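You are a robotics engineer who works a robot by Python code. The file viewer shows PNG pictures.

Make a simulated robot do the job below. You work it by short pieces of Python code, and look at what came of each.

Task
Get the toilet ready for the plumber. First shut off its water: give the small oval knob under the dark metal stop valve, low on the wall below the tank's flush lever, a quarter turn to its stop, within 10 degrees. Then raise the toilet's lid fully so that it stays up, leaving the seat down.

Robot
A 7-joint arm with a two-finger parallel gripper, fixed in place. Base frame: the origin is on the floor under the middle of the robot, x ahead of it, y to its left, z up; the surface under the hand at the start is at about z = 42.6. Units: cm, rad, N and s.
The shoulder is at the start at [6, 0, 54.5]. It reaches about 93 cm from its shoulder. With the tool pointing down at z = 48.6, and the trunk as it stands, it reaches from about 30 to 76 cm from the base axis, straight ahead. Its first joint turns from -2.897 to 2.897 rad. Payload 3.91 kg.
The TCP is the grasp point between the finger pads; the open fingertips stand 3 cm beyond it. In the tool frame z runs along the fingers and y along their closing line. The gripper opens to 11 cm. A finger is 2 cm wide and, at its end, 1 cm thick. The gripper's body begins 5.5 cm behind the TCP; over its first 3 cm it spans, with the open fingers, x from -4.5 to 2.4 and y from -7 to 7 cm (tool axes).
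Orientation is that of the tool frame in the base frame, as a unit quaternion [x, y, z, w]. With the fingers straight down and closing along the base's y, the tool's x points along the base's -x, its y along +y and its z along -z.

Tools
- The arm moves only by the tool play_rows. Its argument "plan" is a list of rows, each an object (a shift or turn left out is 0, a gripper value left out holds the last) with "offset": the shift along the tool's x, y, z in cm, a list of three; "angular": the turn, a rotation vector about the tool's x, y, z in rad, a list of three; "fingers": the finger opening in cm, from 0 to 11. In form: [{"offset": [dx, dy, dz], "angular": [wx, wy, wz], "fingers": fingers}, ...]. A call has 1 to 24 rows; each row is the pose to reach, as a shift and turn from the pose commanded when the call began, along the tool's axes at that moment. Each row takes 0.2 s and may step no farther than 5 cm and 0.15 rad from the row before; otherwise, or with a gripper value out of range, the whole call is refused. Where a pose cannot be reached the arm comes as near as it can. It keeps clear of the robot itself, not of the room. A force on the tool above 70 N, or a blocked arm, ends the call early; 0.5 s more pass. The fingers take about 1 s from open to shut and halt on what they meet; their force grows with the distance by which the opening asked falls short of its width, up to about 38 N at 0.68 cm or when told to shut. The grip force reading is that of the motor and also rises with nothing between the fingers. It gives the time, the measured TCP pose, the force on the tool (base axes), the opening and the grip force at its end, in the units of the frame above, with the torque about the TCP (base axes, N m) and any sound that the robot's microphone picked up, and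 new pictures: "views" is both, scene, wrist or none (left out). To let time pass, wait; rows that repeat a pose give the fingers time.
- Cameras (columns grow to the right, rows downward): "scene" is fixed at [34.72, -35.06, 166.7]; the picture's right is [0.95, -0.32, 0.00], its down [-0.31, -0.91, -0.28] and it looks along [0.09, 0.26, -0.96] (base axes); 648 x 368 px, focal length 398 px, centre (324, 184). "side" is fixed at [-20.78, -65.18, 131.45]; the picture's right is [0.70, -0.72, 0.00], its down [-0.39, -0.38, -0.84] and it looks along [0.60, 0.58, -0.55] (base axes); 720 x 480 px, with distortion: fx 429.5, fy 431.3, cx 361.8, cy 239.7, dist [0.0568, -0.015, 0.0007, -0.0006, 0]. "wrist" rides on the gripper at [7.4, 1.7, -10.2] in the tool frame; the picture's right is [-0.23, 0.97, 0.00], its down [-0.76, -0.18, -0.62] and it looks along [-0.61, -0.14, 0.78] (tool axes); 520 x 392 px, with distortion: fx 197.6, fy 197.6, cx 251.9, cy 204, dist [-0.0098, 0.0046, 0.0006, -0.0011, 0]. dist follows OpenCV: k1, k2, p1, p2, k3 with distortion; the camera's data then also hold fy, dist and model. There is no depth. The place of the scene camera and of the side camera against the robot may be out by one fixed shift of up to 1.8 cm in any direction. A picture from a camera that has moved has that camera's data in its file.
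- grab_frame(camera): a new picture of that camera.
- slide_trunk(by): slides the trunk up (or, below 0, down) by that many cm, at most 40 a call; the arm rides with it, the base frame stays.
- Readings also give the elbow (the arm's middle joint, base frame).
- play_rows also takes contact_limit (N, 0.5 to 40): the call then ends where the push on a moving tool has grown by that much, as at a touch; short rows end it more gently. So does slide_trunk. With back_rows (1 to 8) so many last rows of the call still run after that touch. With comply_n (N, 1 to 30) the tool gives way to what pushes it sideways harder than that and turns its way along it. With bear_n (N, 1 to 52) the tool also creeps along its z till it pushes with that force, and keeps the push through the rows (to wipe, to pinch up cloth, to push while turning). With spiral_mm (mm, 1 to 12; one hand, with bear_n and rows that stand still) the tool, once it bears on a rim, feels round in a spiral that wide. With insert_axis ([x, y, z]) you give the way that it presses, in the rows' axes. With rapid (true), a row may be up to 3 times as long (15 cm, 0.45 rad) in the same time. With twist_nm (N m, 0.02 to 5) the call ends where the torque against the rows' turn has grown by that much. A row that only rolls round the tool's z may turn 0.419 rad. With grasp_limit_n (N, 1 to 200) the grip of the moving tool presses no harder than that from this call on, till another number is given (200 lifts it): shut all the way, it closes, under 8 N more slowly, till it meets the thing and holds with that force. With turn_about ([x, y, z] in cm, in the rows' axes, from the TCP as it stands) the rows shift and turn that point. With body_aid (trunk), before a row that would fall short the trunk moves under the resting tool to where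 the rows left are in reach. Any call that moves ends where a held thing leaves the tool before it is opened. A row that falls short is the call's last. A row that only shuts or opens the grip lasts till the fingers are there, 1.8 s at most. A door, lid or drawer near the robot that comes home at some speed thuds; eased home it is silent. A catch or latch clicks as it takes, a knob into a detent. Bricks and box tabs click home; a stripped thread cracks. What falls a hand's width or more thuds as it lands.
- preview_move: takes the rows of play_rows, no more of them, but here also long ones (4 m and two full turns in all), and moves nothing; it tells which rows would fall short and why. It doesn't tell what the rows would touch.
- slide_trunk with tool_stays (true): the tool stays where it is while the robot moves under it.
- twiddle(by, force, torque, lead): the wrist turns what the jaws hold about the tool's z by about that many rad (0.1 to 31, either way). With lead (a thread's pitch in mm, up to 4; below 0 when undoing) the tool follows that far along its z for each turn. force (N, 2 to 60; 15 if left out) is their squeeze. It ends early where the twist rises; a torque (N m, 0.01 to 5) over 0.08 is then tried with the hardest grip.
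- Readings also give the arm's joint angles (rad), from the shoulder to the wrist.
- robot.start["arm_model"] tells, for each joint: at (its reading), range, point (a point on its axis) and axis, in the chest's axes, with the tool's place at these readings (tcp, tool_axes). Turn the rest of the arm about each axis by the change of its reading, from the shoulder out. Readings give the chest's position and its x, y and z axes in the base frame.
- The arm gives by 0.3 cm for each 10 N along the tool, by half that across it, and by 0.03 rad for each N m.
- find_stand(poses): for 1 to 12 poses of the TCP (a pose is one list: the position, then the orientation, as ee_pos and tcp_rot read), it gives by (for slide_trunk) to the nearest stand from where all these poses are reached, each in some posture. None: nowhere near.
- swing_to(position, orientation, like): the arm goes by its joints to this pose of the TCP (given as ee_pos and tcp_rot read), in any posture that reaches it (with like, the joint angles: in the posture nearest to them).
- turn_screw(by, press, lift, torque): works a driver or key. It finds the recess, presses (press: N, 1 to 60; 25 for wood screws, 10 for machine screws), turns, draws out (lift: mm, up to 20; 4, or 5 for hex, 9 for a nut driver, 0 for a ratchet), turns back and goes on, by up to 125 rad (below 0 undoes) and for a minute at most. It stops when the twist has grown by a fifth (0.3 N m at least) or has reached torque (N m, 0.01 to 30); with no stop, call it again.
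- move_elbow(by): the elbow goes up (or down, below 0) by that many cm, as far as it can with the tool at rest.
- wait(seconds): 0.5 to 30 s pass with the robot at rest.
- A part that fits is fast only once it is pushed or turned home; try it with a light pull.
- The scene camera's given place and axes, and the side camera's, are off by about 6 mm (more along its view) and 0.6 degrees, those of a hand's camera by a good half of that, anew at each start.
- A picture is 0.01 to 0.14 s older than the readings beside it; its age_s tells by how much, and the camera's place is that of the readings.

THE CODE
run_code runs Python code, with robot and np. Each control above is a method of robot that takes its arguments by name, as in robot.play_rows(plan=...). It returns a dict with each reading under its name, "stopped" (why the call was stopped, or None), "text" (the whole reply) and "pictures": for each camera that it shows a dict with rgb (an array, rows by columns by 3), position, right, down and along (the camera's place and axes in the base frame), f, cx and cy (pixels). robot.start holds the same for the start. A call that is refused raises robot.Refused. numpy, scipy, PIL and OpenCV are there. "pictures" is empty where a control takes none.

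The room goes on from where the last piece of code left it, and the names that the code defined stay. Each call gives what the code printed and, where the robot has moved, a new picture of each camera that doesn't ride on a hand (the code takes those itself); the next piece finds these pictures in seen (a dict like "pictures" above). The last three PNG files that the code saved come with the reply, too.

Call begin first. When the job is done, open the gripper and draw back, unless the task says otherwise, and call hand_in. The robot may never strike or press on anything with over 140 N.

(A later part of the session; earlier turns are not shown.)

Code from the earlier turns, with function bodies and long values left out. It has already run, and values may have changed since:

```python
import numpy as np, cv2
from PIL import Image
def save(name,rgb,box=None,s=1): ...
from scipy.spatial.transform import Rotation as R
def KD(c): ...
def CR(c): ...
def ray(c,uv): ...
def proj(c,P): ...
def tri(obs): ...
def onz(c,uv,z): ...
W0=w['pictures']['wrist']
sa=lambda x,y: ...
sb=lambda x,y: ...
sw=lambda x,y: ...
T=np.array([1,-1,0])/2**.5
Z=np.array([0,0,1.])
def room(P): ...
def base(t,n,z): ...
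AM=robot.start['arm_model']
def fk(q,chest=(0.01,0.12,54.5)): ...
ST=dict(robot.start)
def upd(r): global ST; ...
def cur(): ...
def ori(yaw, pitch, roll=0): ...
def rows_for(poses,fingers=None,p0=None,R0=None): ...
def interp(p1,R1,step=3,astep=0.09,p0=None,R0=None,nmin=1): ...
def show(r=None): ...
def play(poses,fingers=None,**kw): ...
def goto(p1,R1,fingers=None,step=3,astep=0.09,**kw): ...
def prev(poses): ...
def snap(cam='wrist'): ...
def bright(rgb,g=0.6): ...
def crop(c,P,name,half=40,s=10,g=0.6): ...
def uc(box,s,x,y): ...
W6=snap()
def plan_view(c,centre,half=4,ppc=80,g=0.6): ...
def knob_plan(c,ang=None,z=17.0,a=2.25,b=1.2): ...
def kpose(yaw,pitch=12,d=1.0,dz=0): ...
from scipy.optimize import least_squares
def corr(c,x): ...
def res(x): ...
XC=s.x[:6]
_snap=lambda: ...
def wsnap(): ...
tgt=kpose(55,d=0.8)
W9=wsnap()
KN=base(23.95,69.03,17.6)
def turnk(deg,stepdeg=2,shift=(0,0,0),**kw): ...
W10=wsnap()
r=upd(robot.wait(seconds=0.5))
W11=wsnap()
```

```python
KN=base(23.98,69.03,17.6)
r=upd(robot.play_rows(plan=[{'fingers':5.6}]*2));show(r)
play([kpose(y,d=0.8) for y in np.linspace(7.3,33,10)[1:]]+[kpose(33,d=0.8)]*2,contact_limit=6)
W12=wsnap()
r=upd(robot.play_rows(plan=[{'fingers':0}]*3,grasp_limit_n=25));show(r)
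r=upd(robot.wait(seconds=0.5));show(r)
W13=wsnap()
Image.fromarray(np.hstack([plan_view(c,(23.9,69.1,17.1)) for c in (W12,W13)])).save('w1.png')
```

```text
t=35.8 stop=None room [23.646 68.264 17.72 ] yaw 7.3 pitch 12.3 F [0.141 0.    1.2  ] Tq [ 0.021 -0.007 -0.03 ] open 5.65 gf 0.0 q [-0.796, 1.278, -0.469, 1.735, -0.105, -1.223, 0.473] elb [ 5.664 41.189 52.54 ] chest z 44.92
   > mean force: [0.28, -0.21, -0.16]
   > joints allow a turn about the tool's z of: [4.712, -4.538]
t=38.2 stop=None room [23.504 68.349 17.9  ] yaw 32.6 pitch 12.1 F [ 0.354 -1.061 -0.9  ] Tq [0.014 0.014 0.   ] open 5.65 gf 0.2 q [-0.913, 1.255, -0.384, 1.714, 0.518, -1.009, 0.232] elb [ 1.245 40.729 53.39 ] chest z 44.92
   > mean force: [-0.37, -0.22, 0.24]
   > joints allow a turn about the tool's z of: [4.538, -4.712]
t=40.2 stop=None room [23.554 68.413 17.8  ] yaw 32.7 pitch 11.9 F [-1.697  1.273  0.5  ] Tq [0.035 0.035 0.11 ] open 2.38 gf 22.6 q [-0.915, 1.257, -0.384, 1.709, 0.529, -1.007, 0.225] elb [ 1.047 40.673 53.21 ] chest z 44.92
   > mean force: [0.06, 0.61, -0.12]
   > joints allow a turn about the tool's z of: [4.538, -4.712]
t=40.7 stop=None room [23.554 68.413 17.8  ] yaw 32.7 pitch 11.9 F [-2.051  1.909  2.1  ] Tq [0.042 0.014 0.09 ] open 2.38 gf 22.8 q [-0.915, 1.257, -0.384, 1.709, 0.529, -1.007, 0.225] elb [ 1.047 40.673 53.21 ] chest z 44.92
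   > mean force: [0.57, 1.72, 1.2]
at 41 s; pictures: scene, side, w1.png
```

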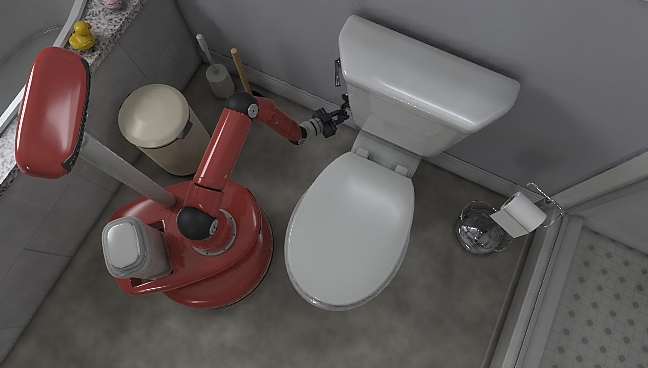

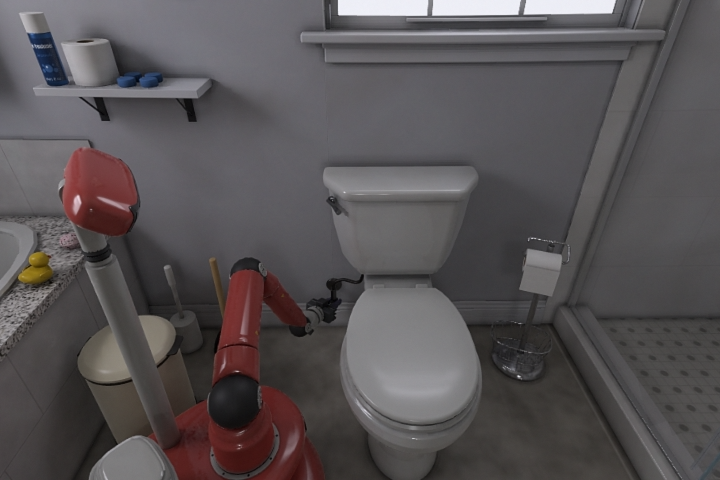

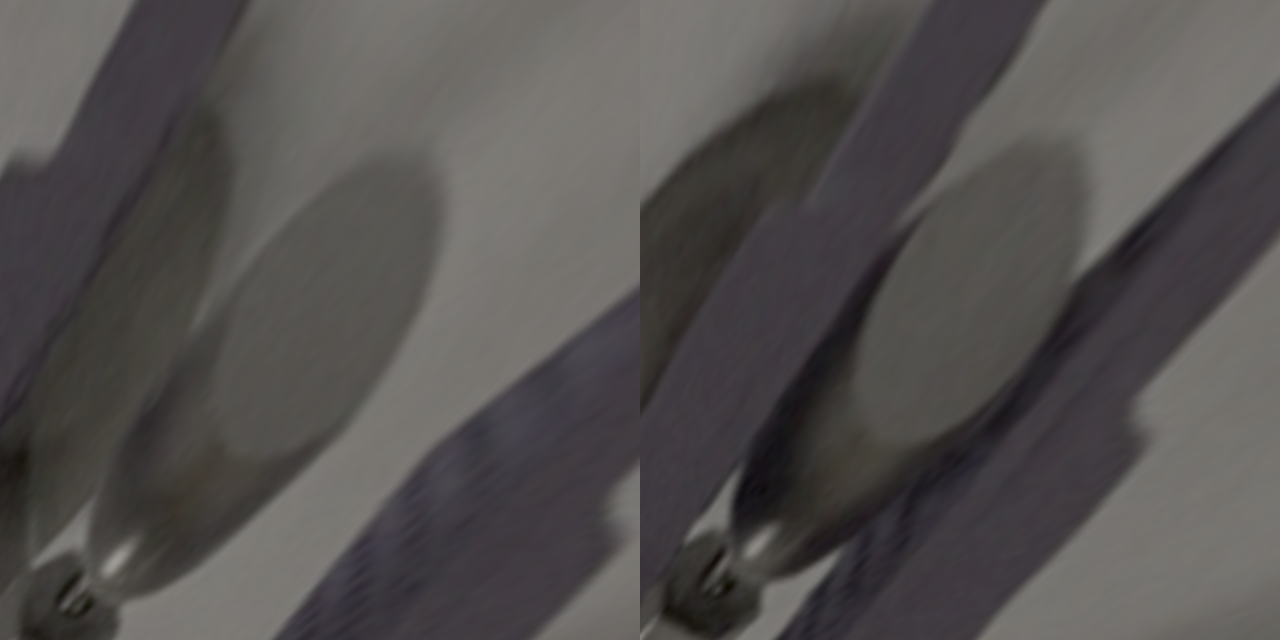

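```python
KN=base(23.96,69.08,17.6)
turnk(24,2,twist_nm=0.6)
for i in range(4):
    if ST['stopped'] or ST['ft_torque'][2]<-0.45: break
    turnk(4,1,twist_nm=0.35)
r=upd(robot.wait(seconds=0.5));show(r)
W14=wsnap()
Image.fromarray(np.hstack([plan_view(c,(23.9,69.1,17.1)) for c in (W13,W14)])).save('w1.png')
```

```text
t=43.4 stop=None room [23.653 68.328 17.79 ] yaw 8.8 pitch 11.9 F [-5.162 -0.212  1.4  ] Tq [ 0.042  0.014 -0.1  ] open 2.38 gf 23.2 q [-0.796, 1.281, -0.456, 1.735, -0.066, -1.216, 0.461] elb [ 5.48  41.246 52.46 ] chest z 45.2
   > joints allow a turn about the tool's z of: [4.712, -4.538]
t=44.5 stop=None room [23.709 68.314 17.79 ] yaw 4.7 pitch 11.9 F [-6.01   1.061  2.6  ] Tq [-0.007  0.163 -0.06 ] open 2.37 gf 22.6 q [-0.775, 1.29, -0.471, 1.721, -0.157, -1.258, 0.487] elb [ 6.173 41.147 52.19 ] chest z 45.2
   > joints allow a turn about the tool's z of: [4.712, -4.538]
t=45.5 stop=None room [23.879 68.172 17.85 ] yaw 0.9 pitch 12.0 F [-6.223 -0.     0.8  ] Tq [ 0.028 -0.057 -0.11 ] open 2.39 gf 23.0 q [-0.756, 1.299, -0.485, 1.703, -0.236, -1.29, 0.508] elb [ 7.128 40.941 52.   ] chest z 45.2
   > joints allow a turn about the tool's z of: [4.712, -4.538]
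t=46.6 stop=None room [23.971 68.377 17.83 ] yaw -3.2 pitch 11.8 F [-6.505  1.414  1.   ] Tq [ 0.035 -0.021 -0.21 ] open 2.36 gf 23.3 q [-0.735, 1.309, -0.501, 1.679, -0.319, -1.325, 0.531] elb [ 7.87  41.147 51.83 ] chest z 45.2
   > joints allow a turn about the tool's z of: [4.887, -4.538]
t=47.6 stop=None room [23.992 68.413 17.84 ] yaw -6.4 pitch 12.2 F [-4.667  3.394 -0.8  ] Tq [ 0.    -0.028 -0.37 ] open 2.42 gf 24.1 q [-0.73, 1.318, -0.529, 1.662, -0.382, -1.351, 0.562] elb [ 8.549 41.161 51.3  ] chest z 45.08
   > joints allow a turn about the tool's z of: [5.061, -4.538]
t=48.1 stop=None room [23.999 68.42  17.84 ] yaw -6.4 pitch 12.2 F [-5.02   4.172  0.   ] Tq [-0.014 -0.042 -0.34 ] open 2.42 gf 23.9 q [-0.73, 1.318, -0.529, 1.662, -0.382, -1.351, 0.562] elb [ 8.549 41.161 51.3  ] chest z 45.09
   > mean force: [-0.22, 6.1, -0.28]
at 48 s; pictures: scene, side, w1.png
```

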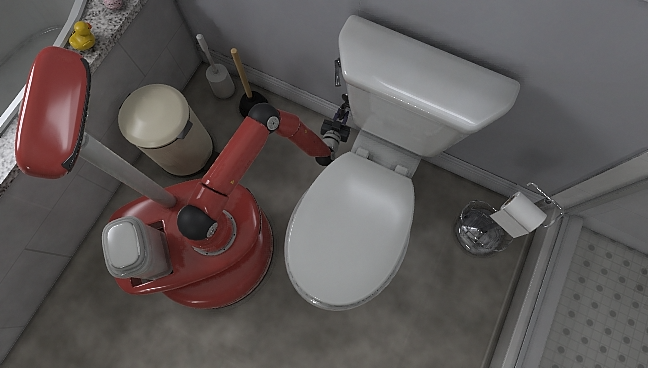

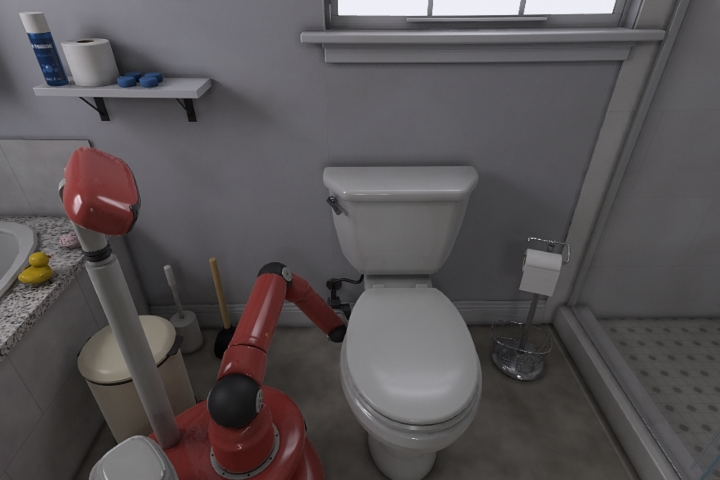

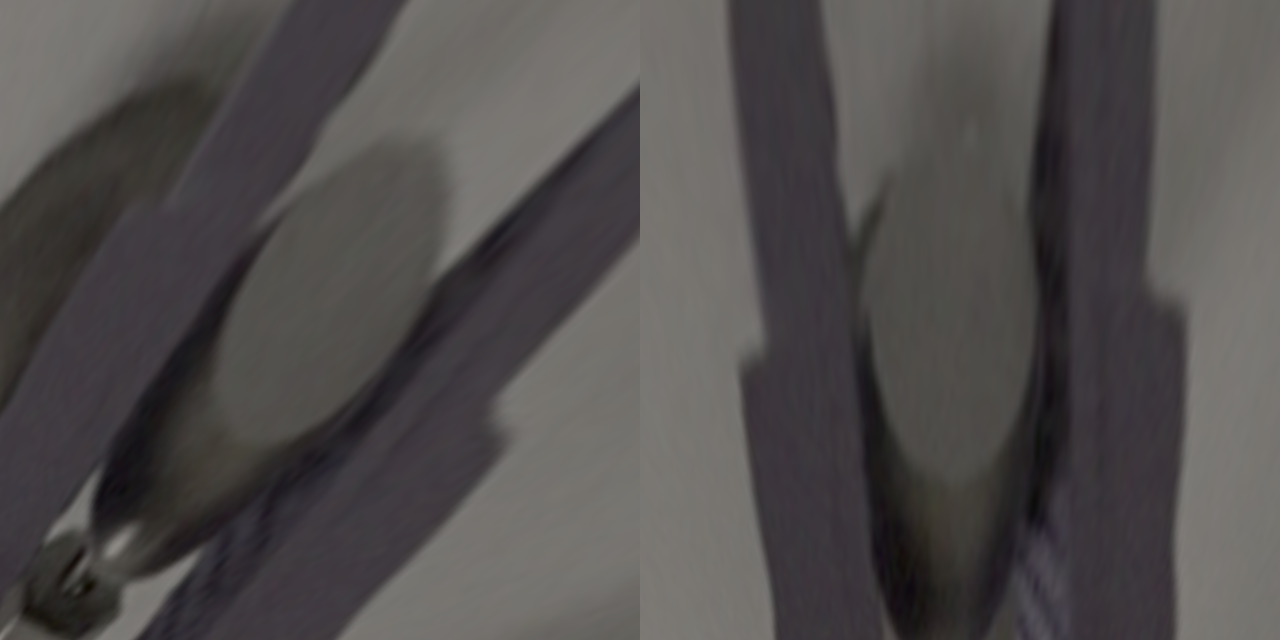

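```python
turnk(2.5,0.8,twist_nm=0.3)
r=upd(robot.wait(seconds=0.5));show(r)
r=upd(robot.play_rows(plan=[{'fingers':6}]*2));show(r)
goto(*kpose(-5,d=6),step=1)
goto(base(22.5,64,16),ori(10,10),fingers=9,step=1,astep=0.04)
W15=wsnap()
Image.fromarray(np.hstack([plan_view(c,(23.9,69.1,17.1)) for c in (corr(W6,XC),W15)])).save('w1.png')
crop(W15,KN+Z*1,'w2.png',45,10)
```

```text
t=49.1 stop=None room [23.964 68.314 17.75 ] yaw -9.2 pitch 11.9 F [-6.647  4.808  1.4  ] Tq [-0.035  0.106 -0.36 ] open 2.42 gf 24.8 q [-0.716, 1.328, -0.539, 1.637, -0.433, -1.377, 0.574] elb [ 8.655 41.253 50.9  ] chest z 45.09
   > joints allow a turn about the tool's z of: [5.236, -3.142]
t=49.6 stop=None room [23.971 68.307 17.75 ] yaw -9.2 pitch 11.9 F [-4.667  5.374  0.3  ] Tq [-0.021 -0.064 -0.46 ] open 2.42 gf 24.6 q [-0.714, 1.328, -0.539, 1.637, -0.435, -1.377, 0.574] elb [ 8.655 41.253 50.9  ] chest z 45.09
   > mean force: [-0.42, 7.03, 0.02]
t=51.8 stop=None room [23.964 68.356 17.72 ] yaw -9.2 pitch 12.1 F [-0.424 -0.99   0.7  ] Tq [-0.007 -0.021  0.02 ] open 6.05 gf 0.1 q [-0.716, 1.328, -0.539, 1.637, -0.435, -1.374, 0.576] elb [ 8.655 41.253 50.9  ] chest z 45.09
   > mean force: [-1.1, 0.04, 0.58]
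   > joints allow a turn about the tool's z of: [5.236, -3.142]
t=53.5 stop=None room [24.784 63.18  18.93 ] yaw -5.7 pitch 11.8 F [-0.424  0.424 -0.4  ] Tq [ 0.    -0.057  0.03 ] open 6.05 gf 0.1 q [-0.709, 1.269, -0.536, 1.834, -0.403, -1.482, 0.508] elb [ 8.931 41.005 52.94 ] chest z 45.09
   > joints allow a turn about the tool's z of: [5.061, -4.538]
t=55.1 stop=None room [22.422 63.802 15.85 ] yaw 9.8 pitch 10.0 F [-0.071 -0.071  0.   ] Tq [ 0.028 -0.    -0.01 ] open 9.0 gf 0.0 q [-0.784, 1.307, -0.396, 1.852, -0.005, -1.386, 0.394] elb [ 5.735 41.415 51.56 ] chest z 45.37
   > joints allow a turn about the tool's z of: [4.538, -4.363]
w2.png box (208, 151, 298, 241) scale 10
at 55 s; pictures: scene, side, w1.png, w2.png
```

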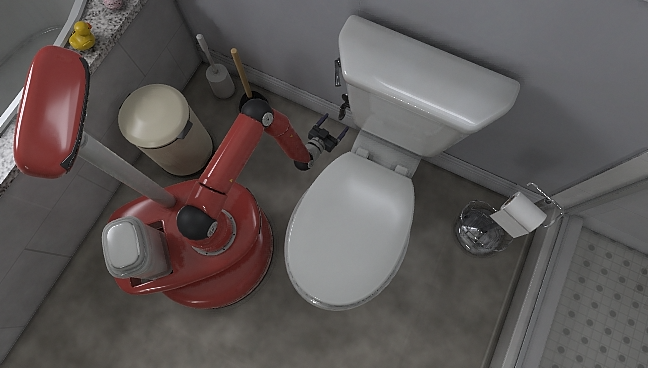

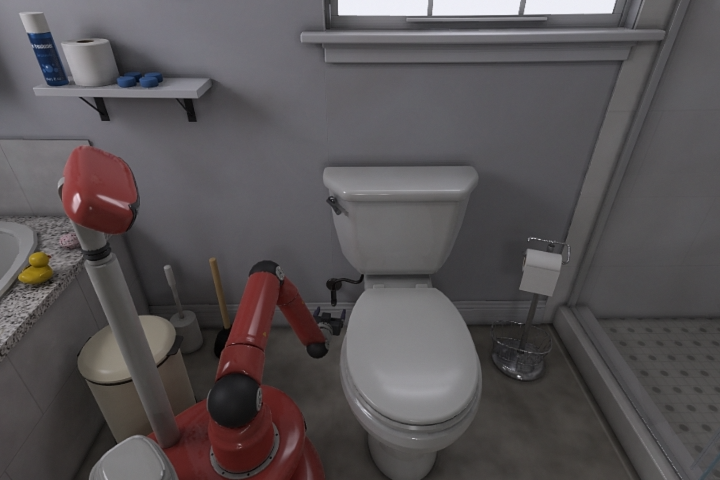

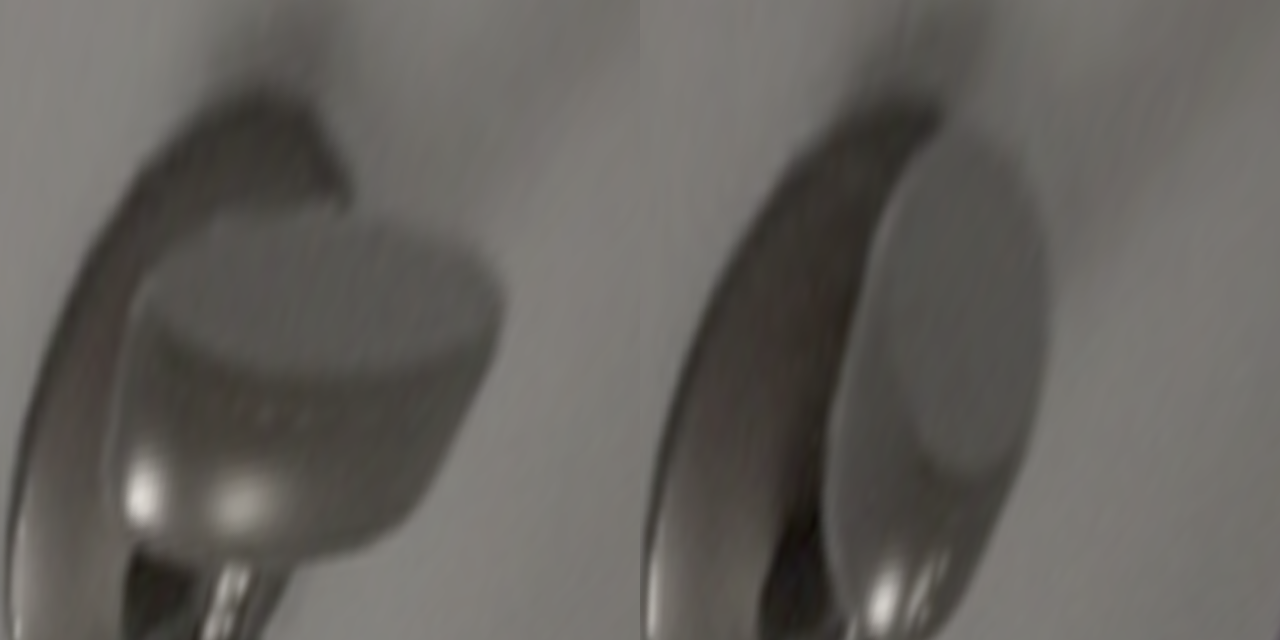

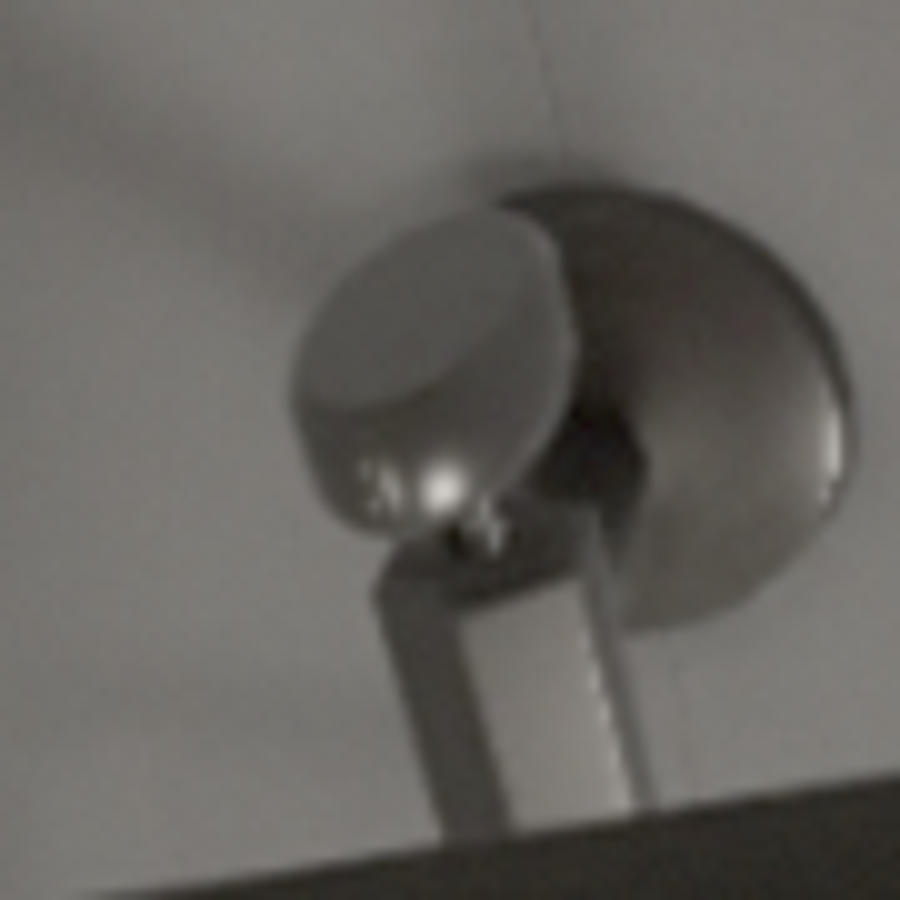

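```python
goto(base(19,58,24),ori(12,25),step=2,astep=0.07)
goto(base(15,52,36),ori(20,42),step=2.5)
r=upd(robot.slide_trunk(by=10));show(r)
prev([(base(19,42,50),ori(80,42))])
```

```text
t=56.8 stop=None room [18.993 58.308 24.19 ] yaw 12.2 pitch 25.1 F [-0.283 -0.     0.3  ] Tq [-0.     0.028 -0.01 ] open 9.0 gf 0.0 q [-0.902, 0.922, -0.457, 2.208, -0.127, -1.084, 0.398] elb [ 1.874 36.098 64.97 ] chest z 45.17
   > joints allow a turn about the tool's z of: [5.061, -4.887]
t=58.5 stop=None room [14.793 51.958 35.79 ] yaw 20.2 pitch 42.0 F [-0.424  0.    -0.6  ] Tq [-0.014  0.     0.01 ] open 9.0 gf 0.0 q [-1.152, 0.38, -0.59, 2.375, -0.056, -0.38, 0.314] elb [ 0.148 20.612 78.42 ] chest z 44.89
   > joints allow a turn about the tool's z of: [5.061, -5.236]
t=60.2 stop=None room [14.899 51.88  45.8  ] yaw 20.2 pitch 42.0 F [-0.495 -0.212  0.6  ] Tq [0.049 0.021 0.   ] open 9.0 gf 0.1 q [-1.152, 0.386, -0.593, 2.377, -0.066, -0.387, 0.325] elb [ 0.163 20.952 88.72 ] chest z 55.09
every row is in reach
at 60 s; pictures: scene, side
```

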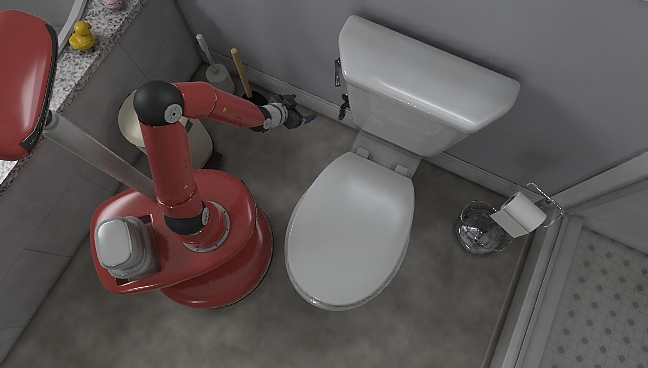

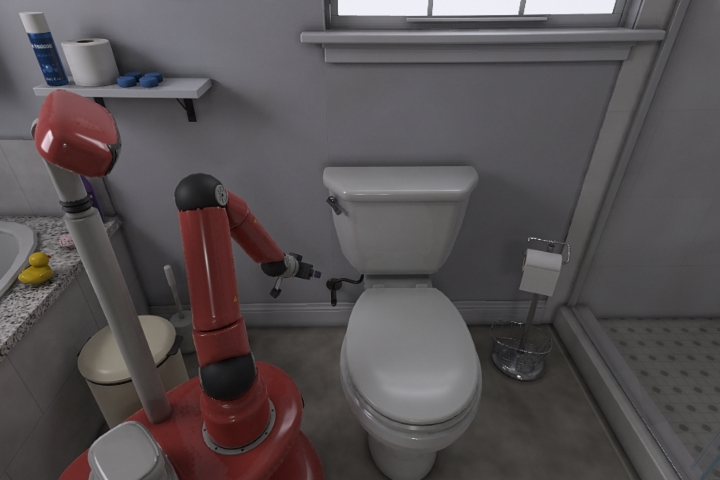

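```python
goto(base(19,42,48),ori(80,45),fingers=11,step=2.5,astep=0.08)
goto(base(21,35,42),ori(105,50),step=2,astep=0.08)
L1=wsnap()
save('w1.png',bright(L1['rgb'],0.8),s=2.5)
print(room(L1['position']))
```

```text
t=64.2 stop=None room [18.972 42.037 48.15 ] yaw 79.8 pitch 45.1 F [ 0.212 -0.212 -0.5  ] Tq [ 0.014  0.014 -0.01 ] open 11.01 gf 0.1 q [-1.894, 0.974, -1.501, 2.316, 0.616, 0.426, 0.709] elb [-21.807  21.538  75.8  ] chest z 55.09
   > joints allow a turn about the tool's z of: [0.349, -5.236]
t=65.8 stop=None room [20.952 34.952 41.83 ] yaw 104.9 pitch 50.0 F [ 0.141 -0.707 -0.8  ] Tq [ 0.014 -0.    -0.02 ] open 11.01 gf 0.1 q [-1.749, 1.101, -1.408, 2.367, 0.731, 0.592, 0.939] elb [-21.425  26.403  71.33 ] chest z 55.09
   > joints allow a turn about the tool's z of: [2.443, -5.585]
[ 9.956 40.148 44.923]
at 66 s; pictures: scene, side, w1.png
```

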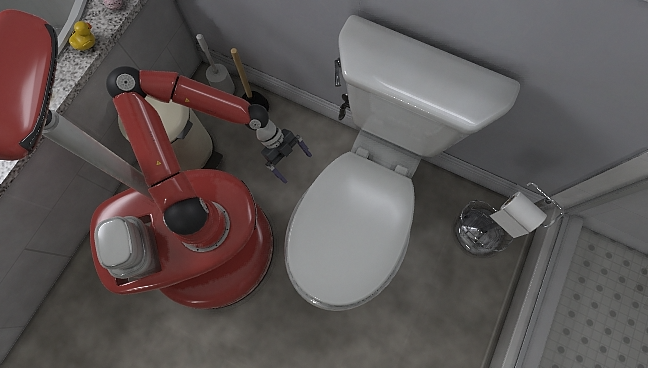

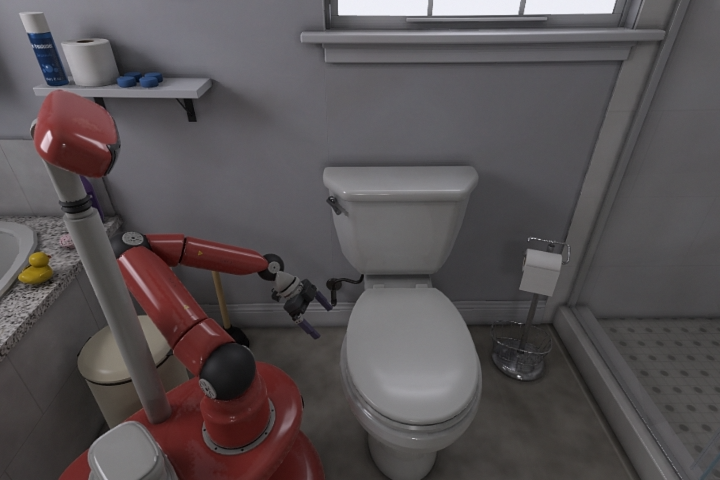

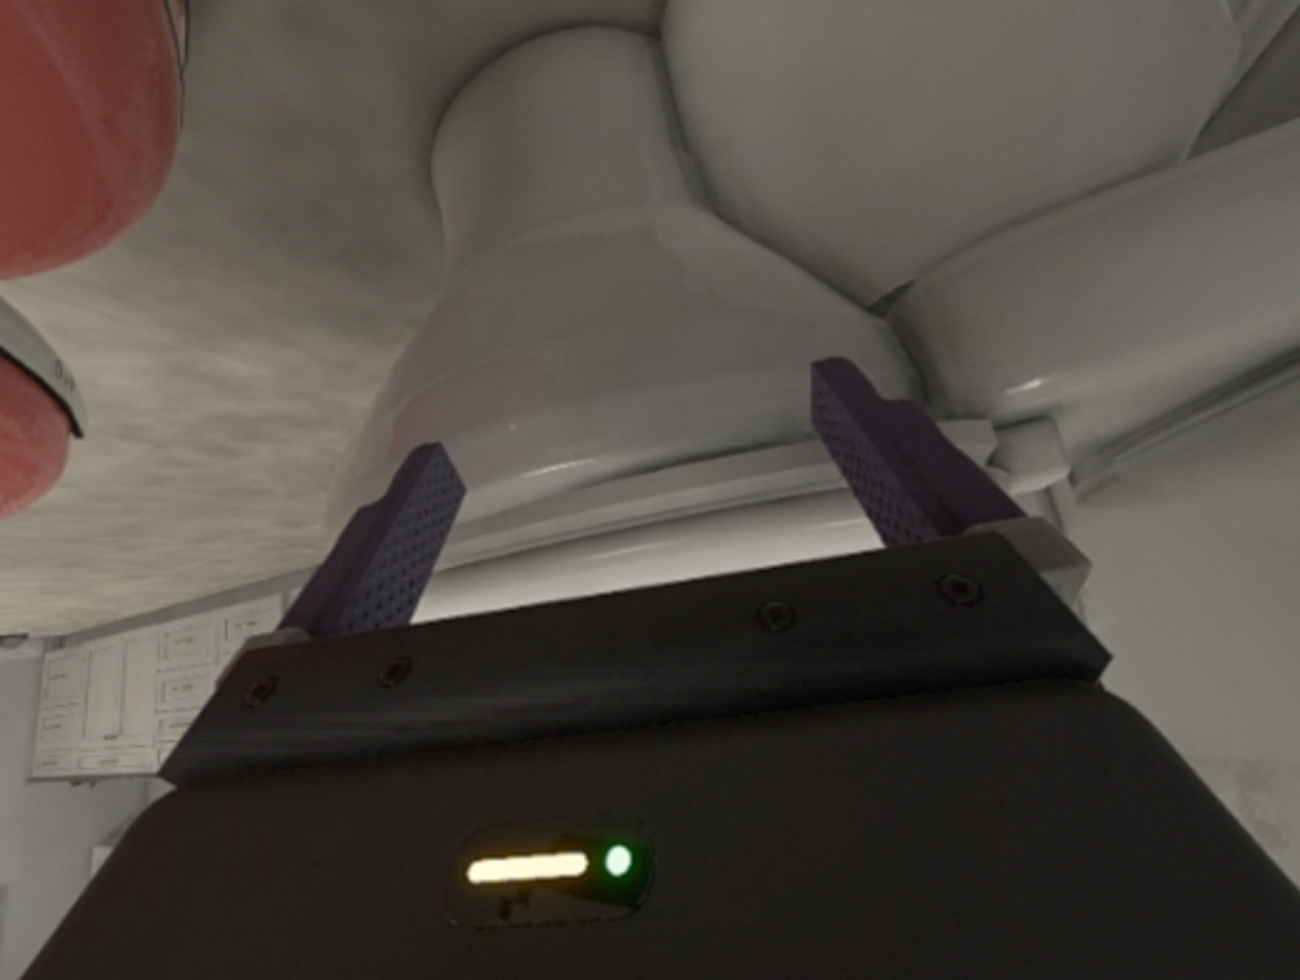

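```python
prev([(base(24,35,43),ori(105,32))])
goto(base(24,35,43),ori(105,32),step=1.5,astep=0.05)
L2=wsnap()
def upright(c,name,s=2.5,g=0.8,box=None):
    im=Image.fromarray(bright(c['rgb'],g))
    if box: im=im.crop(box)
    im.resize((int(im.width*s),int(im.height*s)),Image.BICUBIC).save(name)
upright(L2,'w1.png')
upright(L2,'w2.png',s=4,box=(130,130,460,260),g=0.7)
print(room(L2['position']))
```

```text
every row is in reach
t=67.7 stop=None room [24.035 35.065 43.05 ] yaw 105.1 pitch 32.3 F [ 0.212  0.212 -1.   ] Tq [ 0.014 -0.     0.02 ] open 11.01 gf 0.0 q [-1.772, 1.377, -1.435, 2.334, 0.661, 0.571, 1.065] elb [-24.233  28.037  61.66 ] chest z 55.09
   > joints allow a turn about the tool's z of: [2.443, -5.76]
[12.68  40.361 42.365]
at 68 s; pictures: scene, side, w1.png, w2.png
```

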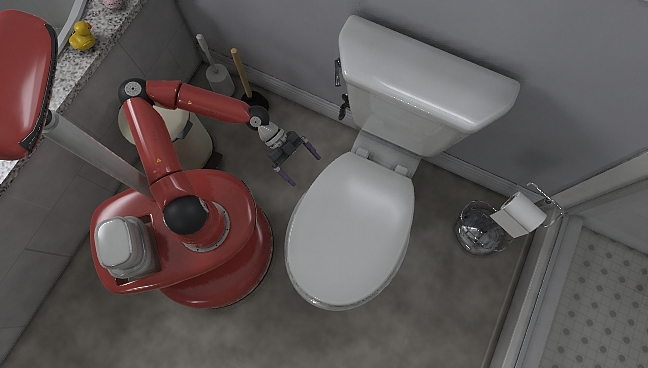

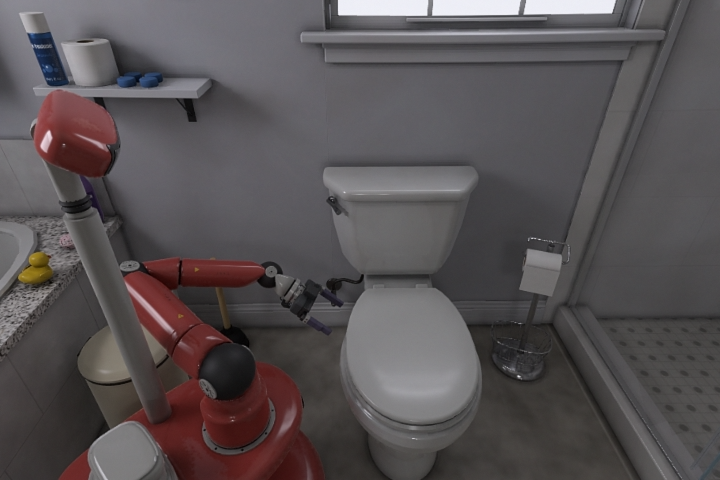

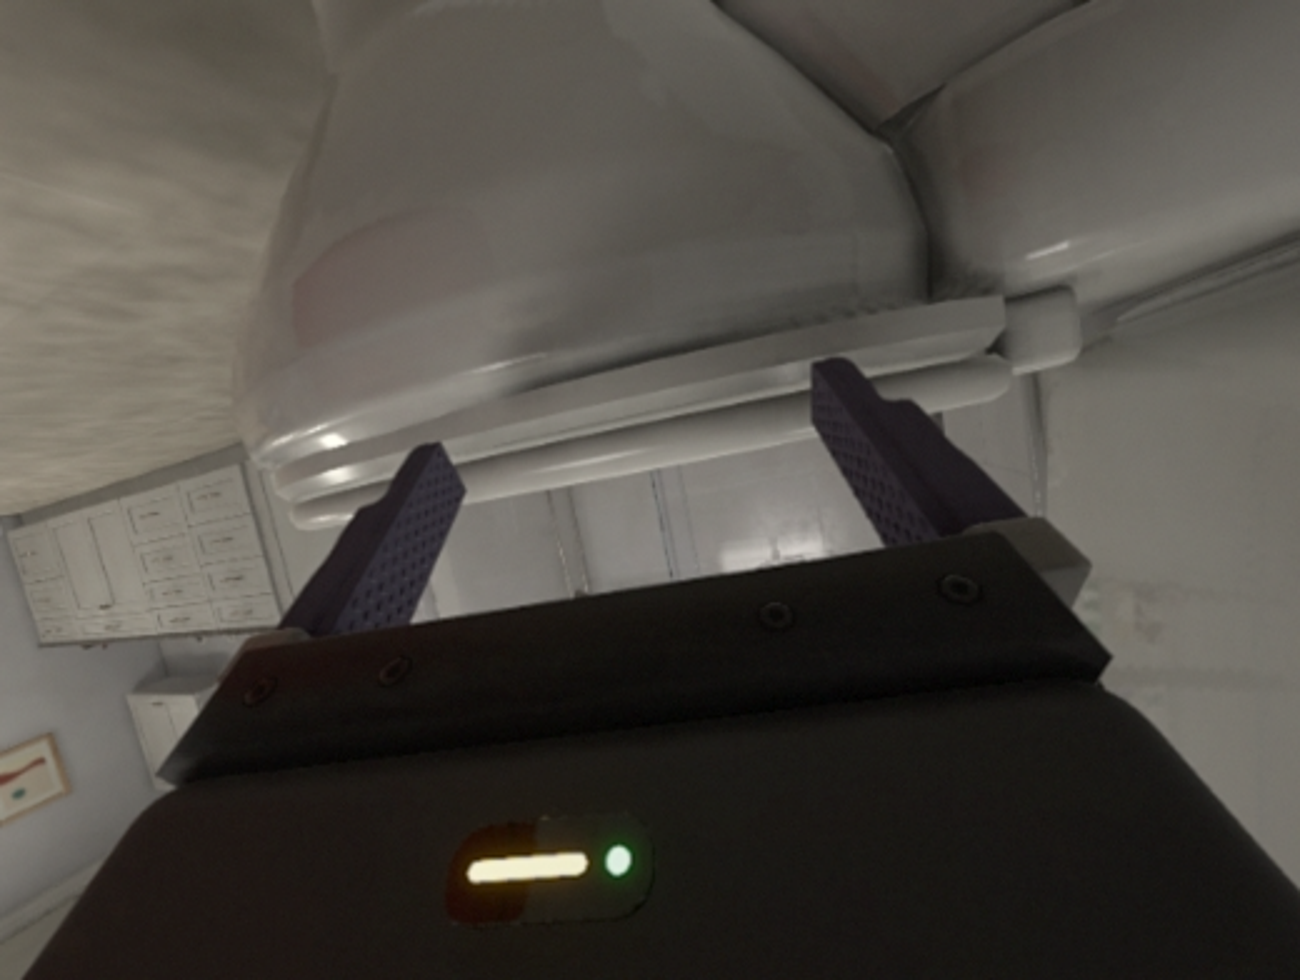

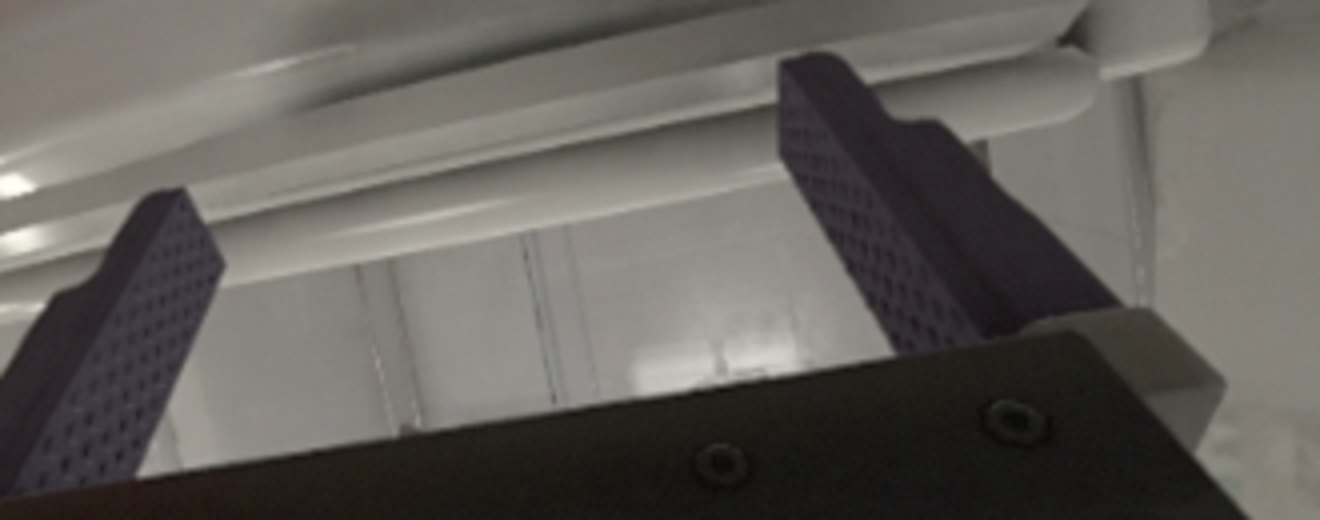

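```python
s25=lambda x,y:((x+.5)/2.5-.5,(y+.5)/2.5-.5)
for nm,a,b in [('seat back corner bottom',(992,421),(1003,296)),('hinge block rear bottom',(1056,420),(1074,288)),('hinge block rear top',(1070,472),(1081,355))]:
    P,e=tri([(L1,s25(*a)),(L2,s25(*b))]);print(nm,room(P),e)
prev([(base(21,39,56),ori(80,60)),(base(32,26,66),ori(55,88)),(base(44,10,68),ori(60,90))])
goto(base(21,39,56),ori(80,60),step=2.5,astep=0.08)
goto(base(32,26,66),ori(55,88),step=2.5,astep=0.08)
L3=wsnap()
upright(L3,'w1.png',s=2)
```

```text
seat back corner bottom [34.953 46.661 39.201] [0.06, 0.06]
hinge block rear bottom [38.663 50.031 39.053] [0.06, 0.06]
hinge block rear top [36.955 49.354 41.773] [0.0, 0.0]
every row is in reach
t=69.9 stop=None room [20.902 38.947 55.96 ] yaw 80.1 pitch 59.7 F [-0.212 -0.071  1.   ] Tq [-0.014 -0.014  0.01 ] open 11.01 gf 0.1 q [-1.936, 0.693, -1.759, 2.238, 0.449, 0.709, 0.574] elb [-15.146  17.423  84.39 ] chest z 55.08
   > joints allow a turn about the tool's z of: [3.142, -4.538]
t=72.2 stop=None room [32.067 26.198 65.89 ] yaw 52.9 pitch 87.8 F [ 0.071 -0.636 -0.1  ] Tq [ 0.014 -0.028  0.01 ] open 11.01 gf 0.0 q [-1.932, 0.175, -2.18, 1.951, 0.157, 1.257, -0.126] elb [ 1.64   8.811 92.11 ] chest z 55.07
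   > joints allow a turn about the tool's z of: [4.014, -2.967]
at 72 s; pictures: scene, side, w1.png
```

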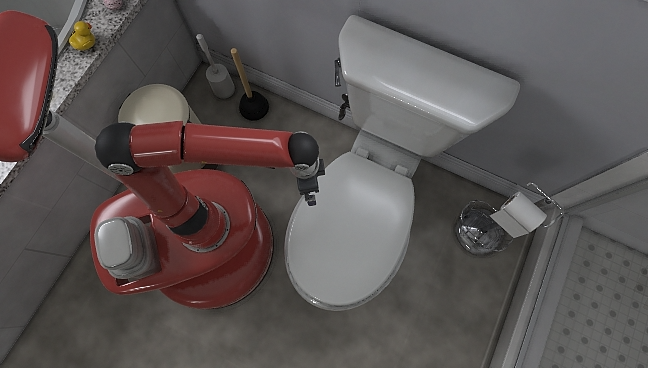

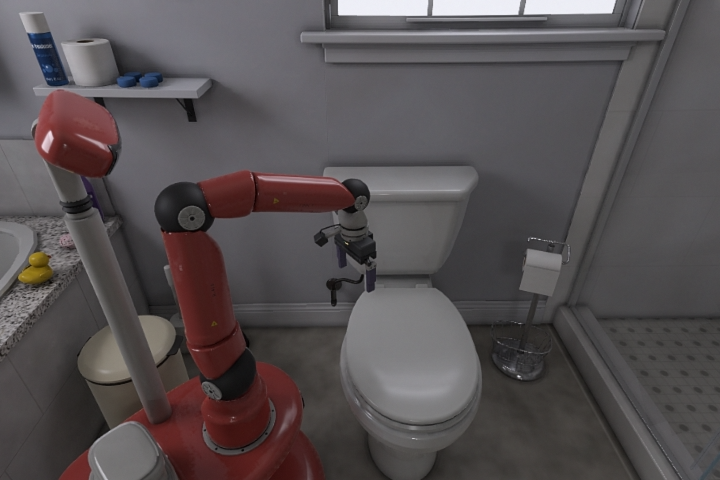

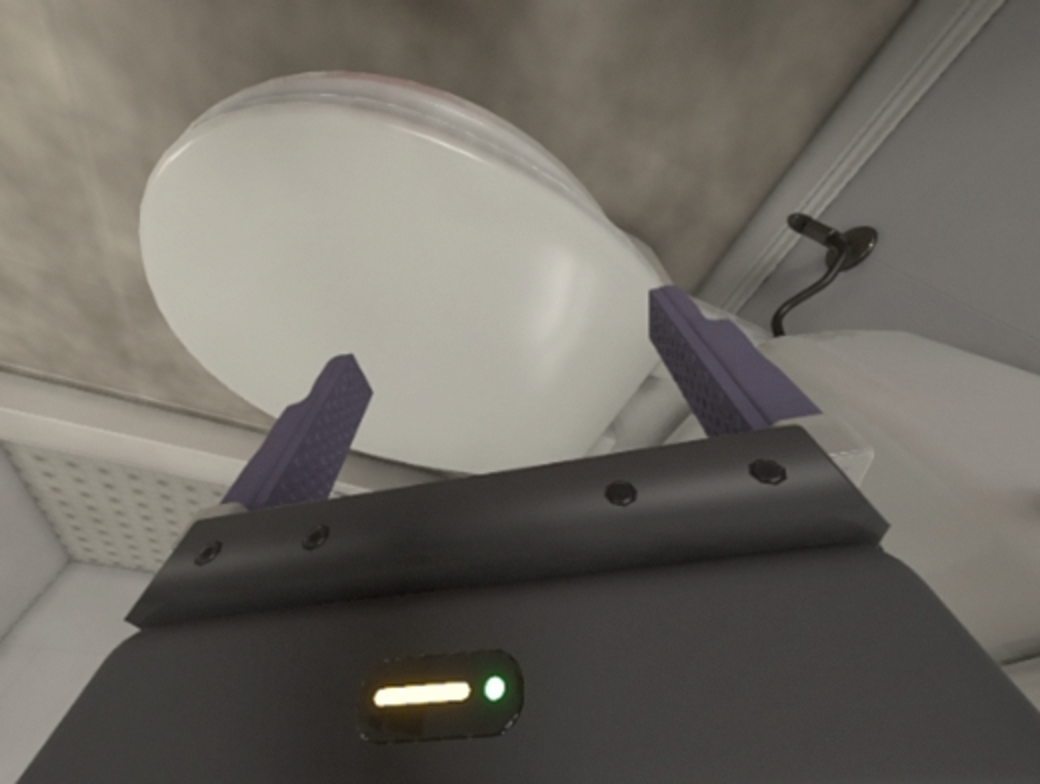

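```python
RNG=np.array(AM['range'])
def ik(p,M,q0,chest_z=55.07,w3=0.3,q3=0.):
    def f(q):
        pts,Rm=fk(q,(0.01,0.12,chest_z))
        return np.r_[(pts[-1]-p),30*R.from_matrix(M.T@Rm).as_rotvec(),w3*(q[2]-q3),0.01*(q-q0)]
    s=least_squares(f,np.clip(q0,RNG[:,0]+1e-3,RNG[:,1]-1e-3),bounds=(RNG[:,0],RNG[:,1]))
    return s.x,np.linalg.norm(s.fun[:6])
q=np.array([0.9,0.2,0,2,0,1,0.])
for p,M in [(base(46,0,66),ori(20,90)),(base(46,-8,55),ori(20,55,-45)),(base(46,-9,46),ori(15,20,-90)),(base(46,-4,45),ori(0,15,-90)),(base(44,-3,45),ori(20,15,-90))]:
    q,e=ik(p,M,q);print(q,round(e,2),room(fk(q)[0][[3,5]]).ravel())
def gridplan(c,z,name=None,centre=(46,22),half=32,ppc=15,g=0.9):
    im=plan_view(c,(centre[0],centre[1],z),half,ppc,g).copy()
    for t in range(int(np.ceil((centre[0]-half)/5))*5,int(centre[0]+half),5):
        x=int((t-centre[0]+half)*ppc);cv2.line(im,(x,0),(x,10),(255,255,0),1);cv2.putText(im,str(t),(x+2,22),0,0.4,(255,255,0),1)
        for n in range(int(np.ceil((centre[1]-half)/5))*5,int(centre[1]+half),5):
            y=int((centre[1]+half-n)*ppc);cv2.circle(im,(x,y),1,(255,0,0),-1)
            cv2.putText(im,str(n),(2,y+4),0,0.4,(255,255,0),1)
    if name: Image.fromarray(im).save(name)
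    return im
gridplan(L3,42,'w1.png');gridplan(corr(W0,XC),42,'w2.png');
```

```text
[ 0.887  0.105  0.     1.732 -0.     1.305 -1.323] 0.0 [11.821  3.461 91.355 45.996  0.007 85.93 ]
[ 1.338  0.298  0.     1.925  0.662  1.153 -2.909] 0.0 [ 16.617  -3.442  89.188  41.97  -19.05   71.22 ]
[ 2.388  1.567  1.512  1.876 -0.384  1.048 -3.002] 0.0 [  6.766 -33.298  54.461  41.011 -27.608  52.433]
[ 2.24   1.727  1.58   1.806 -0.443  1.248 -3.002] 0.0 [ 12.23  -32.052  48.726  45.997 -23.802  49.728]
[ 2.443  1.594  1.45   2.108 -0.364  0.771 -3.002] 0.0 [  4.683 -33.362  53.212  37.224 -21.608  49.726]
at 72 s; pictures: w1.png, w2.png
```

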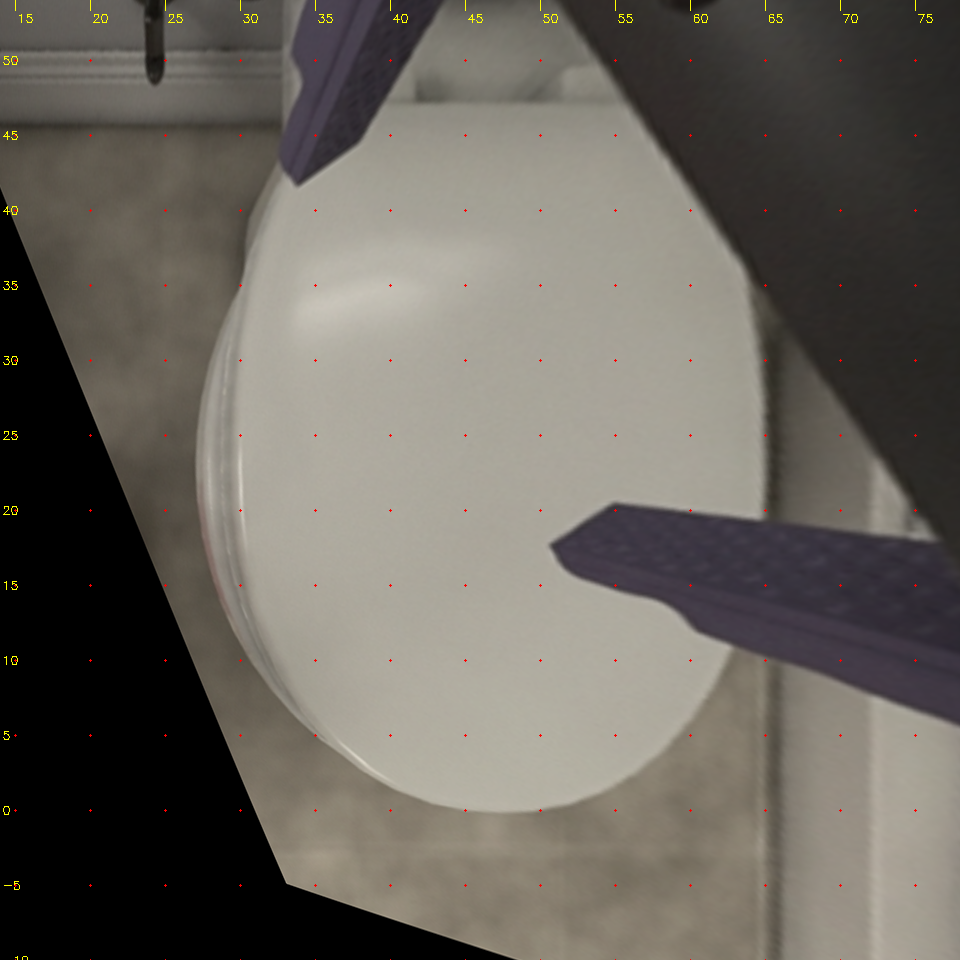

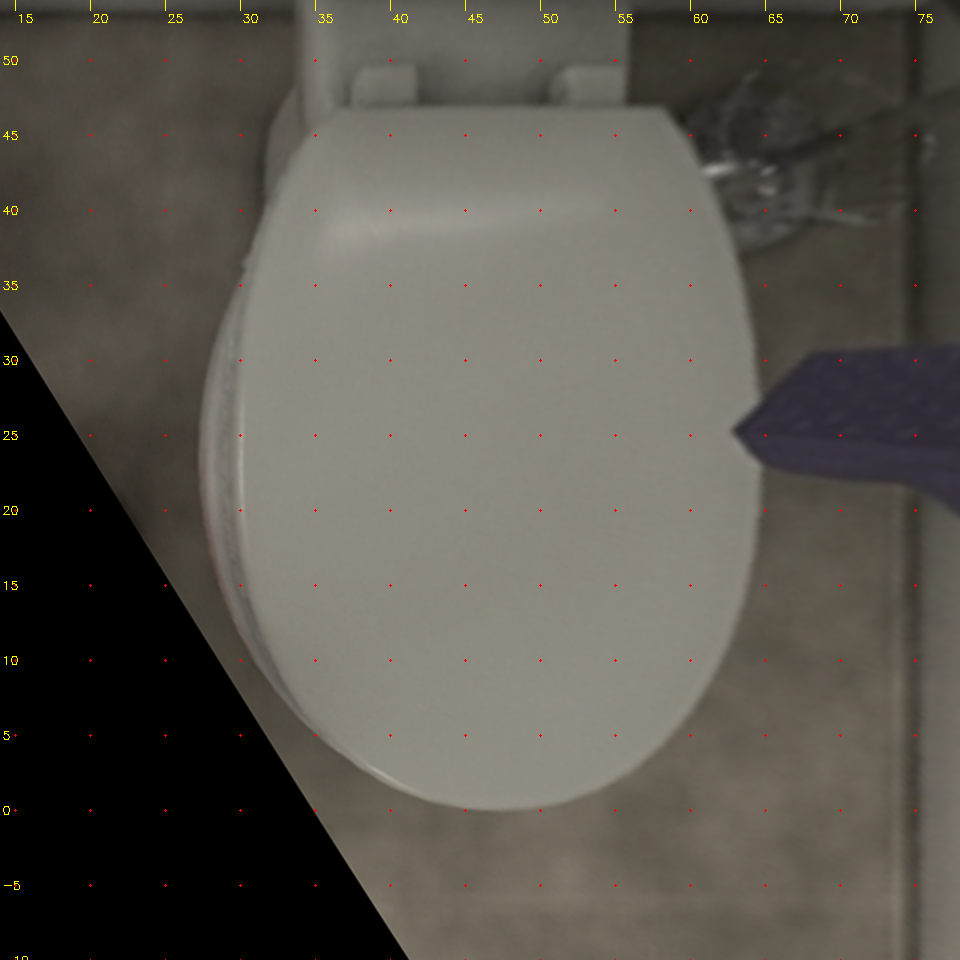

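```python
H=base(47,47.3,41.5)
def Rl(th): return R.from_rotvec(-T*np.radians(th)).as_matrix()
print(room(H+Rl(90)@(base(47,0,41.5)-H)))
def lidpose(th,phi,rel,roll,depth=2.0,up=1.0):
    e=base(47-15*np.sin(np.radians(phi)),15-15*np.cos(np.radians(phi)),41.7)
    M=ori(phi,rel,roll)
    p=e+M[:,2]*(depth-3)+Z*up
    return H+Rl(th)@(p-H),Rl(th)@M
for roll,q0 in [(-90,[1.4,0.6,0,2,1.3,1.5,2.7]),(-90,[1.4,0.6,0,2,-1.8,-1.5,-0.5]),(90,[1.4,0.6,0,2,1.3,1.5,-0.5])]:
  for phi in (25,):
    print('roll',roll,'phi',phi);q=np.array(q0,float)
    for th in (0,15,30,45,60,75,90,100):
        p,M=lidpose(th,phi+th*0.25,12-th*0.35,roll)
        q,e=ik(p,M,q,chest_z=55+min(8,th/5))
        print(th,q,round(e,2),room(fk(q,(0,.12,55+min(8,th/5)))[0][[3,5,7]]).round().ravel())
```

```text
[47.  47.3 88.8]
roll -90 phi 25
0 [1.456 0.708 0.    2.311 1.313 1.391 1.692] 0.0 [ 25. -13.  81.  32. -18.  47.  40.   1.  43.]
15 [1.402 0.309 0.    2.462 1.364 1.279 1.824] 0.0 [ 16.  -4.  93.  30. -14.  62.  39.   3.  55.]
30 [ 1.217 -0.088  0.     2.534  1.412  1.091  2.05 ] 0.0 [ 5.  4. 99. 27. -6. 75. 38.  8. 65.]
45 [ 0.821 -0.382  0.001  2.484  1.32   0.715  2.428] 0.0 [-6.  5. 99. 25.  4. 85. 38. 16. 74.]
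60 [ 0.843 -0.466  0.387  2.281  0.945  0.521  3.002] 0.0 [-9.  6. 98. 24. 15. 92. 37. 26. 81.]
75 [ 2.291 -1.466  0.562  2.009  1.786  1.867  2.928] 0.0 [ 4. 41. 70. 22. 28. 97. 36. 37. 84.]
90 [ 2.049 -1.357  0.782  1.727  1.573  1.487  3.002] 1.2 [-4. 39. 74. 21. 40. 97. 35. 48. 84.]
100 [ 2.067 -1.393  0.828  1.563  1.572  1.449  3.002] 3.08 [-4. 40. 72. 21. 47. 96. 35. 54. 83.]
roll -90 phi 25
0 [ 1.456  0.708  0.     2.311 -1.828 -1.391 -1.449] 0.0 [ 25. -13.  81.  32. -18.  47.  40.   1.  43.]
15 [ 1.402  0.309  0.     2.462 -1.777 -1.279 -1.317] 0.0 [ 16.  -4.  93.  30. -14.  62.  39.   3.  55.]
30 [ 1.217 -0.088  0.     2.534 -1.73  -1.091 -1.091] 0.0 [ 5.  4. 99. 27. -6. 75. 38.  8. 65.]
45 [ 0.82  -0.382  0.001  2.483 -1.822 -0.715 -0.712] 0.0 [-6.  5. 99. 25.  4. 85. 38. 16. 74.]
60 [ 0.274 -0.417  0.005  2.281 -2.742 -0.353  0.349] 0.0 [-6. -1. 99. 24. 15. 92. 37. 26. 81.]
75 [ 0.963 -0.38   0.82   2.01  -2.862 -0.493  0.563] 0.01 [-7.  9. 99. 22. 28. 97. 36. 37. 84.]
90 [ 2.18  -1.466  0.641  1.693 -1.442 -1.668 -0.07 ] 0.0 [-0. 41. 70. 21. 41. 98. 35. 48. 85.]
100 [ 2.175 -1.466  0.694  1.459 -1.486 -1.595  0.02 ] 0.0 [-0. 41. 70. 20. 50. 97. 35. 55. 83.]
roll 90 phi 25
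0 [ 1.456  0.707  0.     2.311  1.313  1.391 -1.449] 0.0 [ 25. -13.  81.  32. -18.  47.  40.   1.  43.]
15 [ 1.402  0.308  0.     2.462  1.364  1.279 -1.316] 0.0 [ 16.  -4.  93.  30. -14.  62.  39.   3.  55.]
30 [ 1.217 -0.088  0.     2.533  1.412  1.091 -1.09 ] 0.0 [ 5.  4. 99. 27. -6. 75. 38.  8. 65.]
45 [ 0.82  -0.382  0.001  2.483  1.319  0.715 -0.712] 0.0 [-6.  5. 99. 25.  4. 85. 38. 16. 74.]
60 [ 0.274 -0.416  0.005  2.281  0.4    0.354  0.349] 0.0 [-6. -1. 99. 24. 15. 92. 37. 26. 81.]
75 [-0.139 -0.221  0.002  2.008 -0.573  0.551  1.299] 0.0 [  1.   1. 100.  22.  28.  97.  36.  37.  84.]
90 [-0.359  0.06   0.     1.693 -0.762  0.8    1.373] 0.0 [  7.  10. 100.  21.  41.  98.  35.  48.  85.]
100 [-0.443  0.267  0.     1.458 -0.789  0.932  1.292] 0.0 [ 9. 17. 98. 20. 50. 97. 35. 55. 83.]
at 72 s; pictures: none, as the robot has not moved
```

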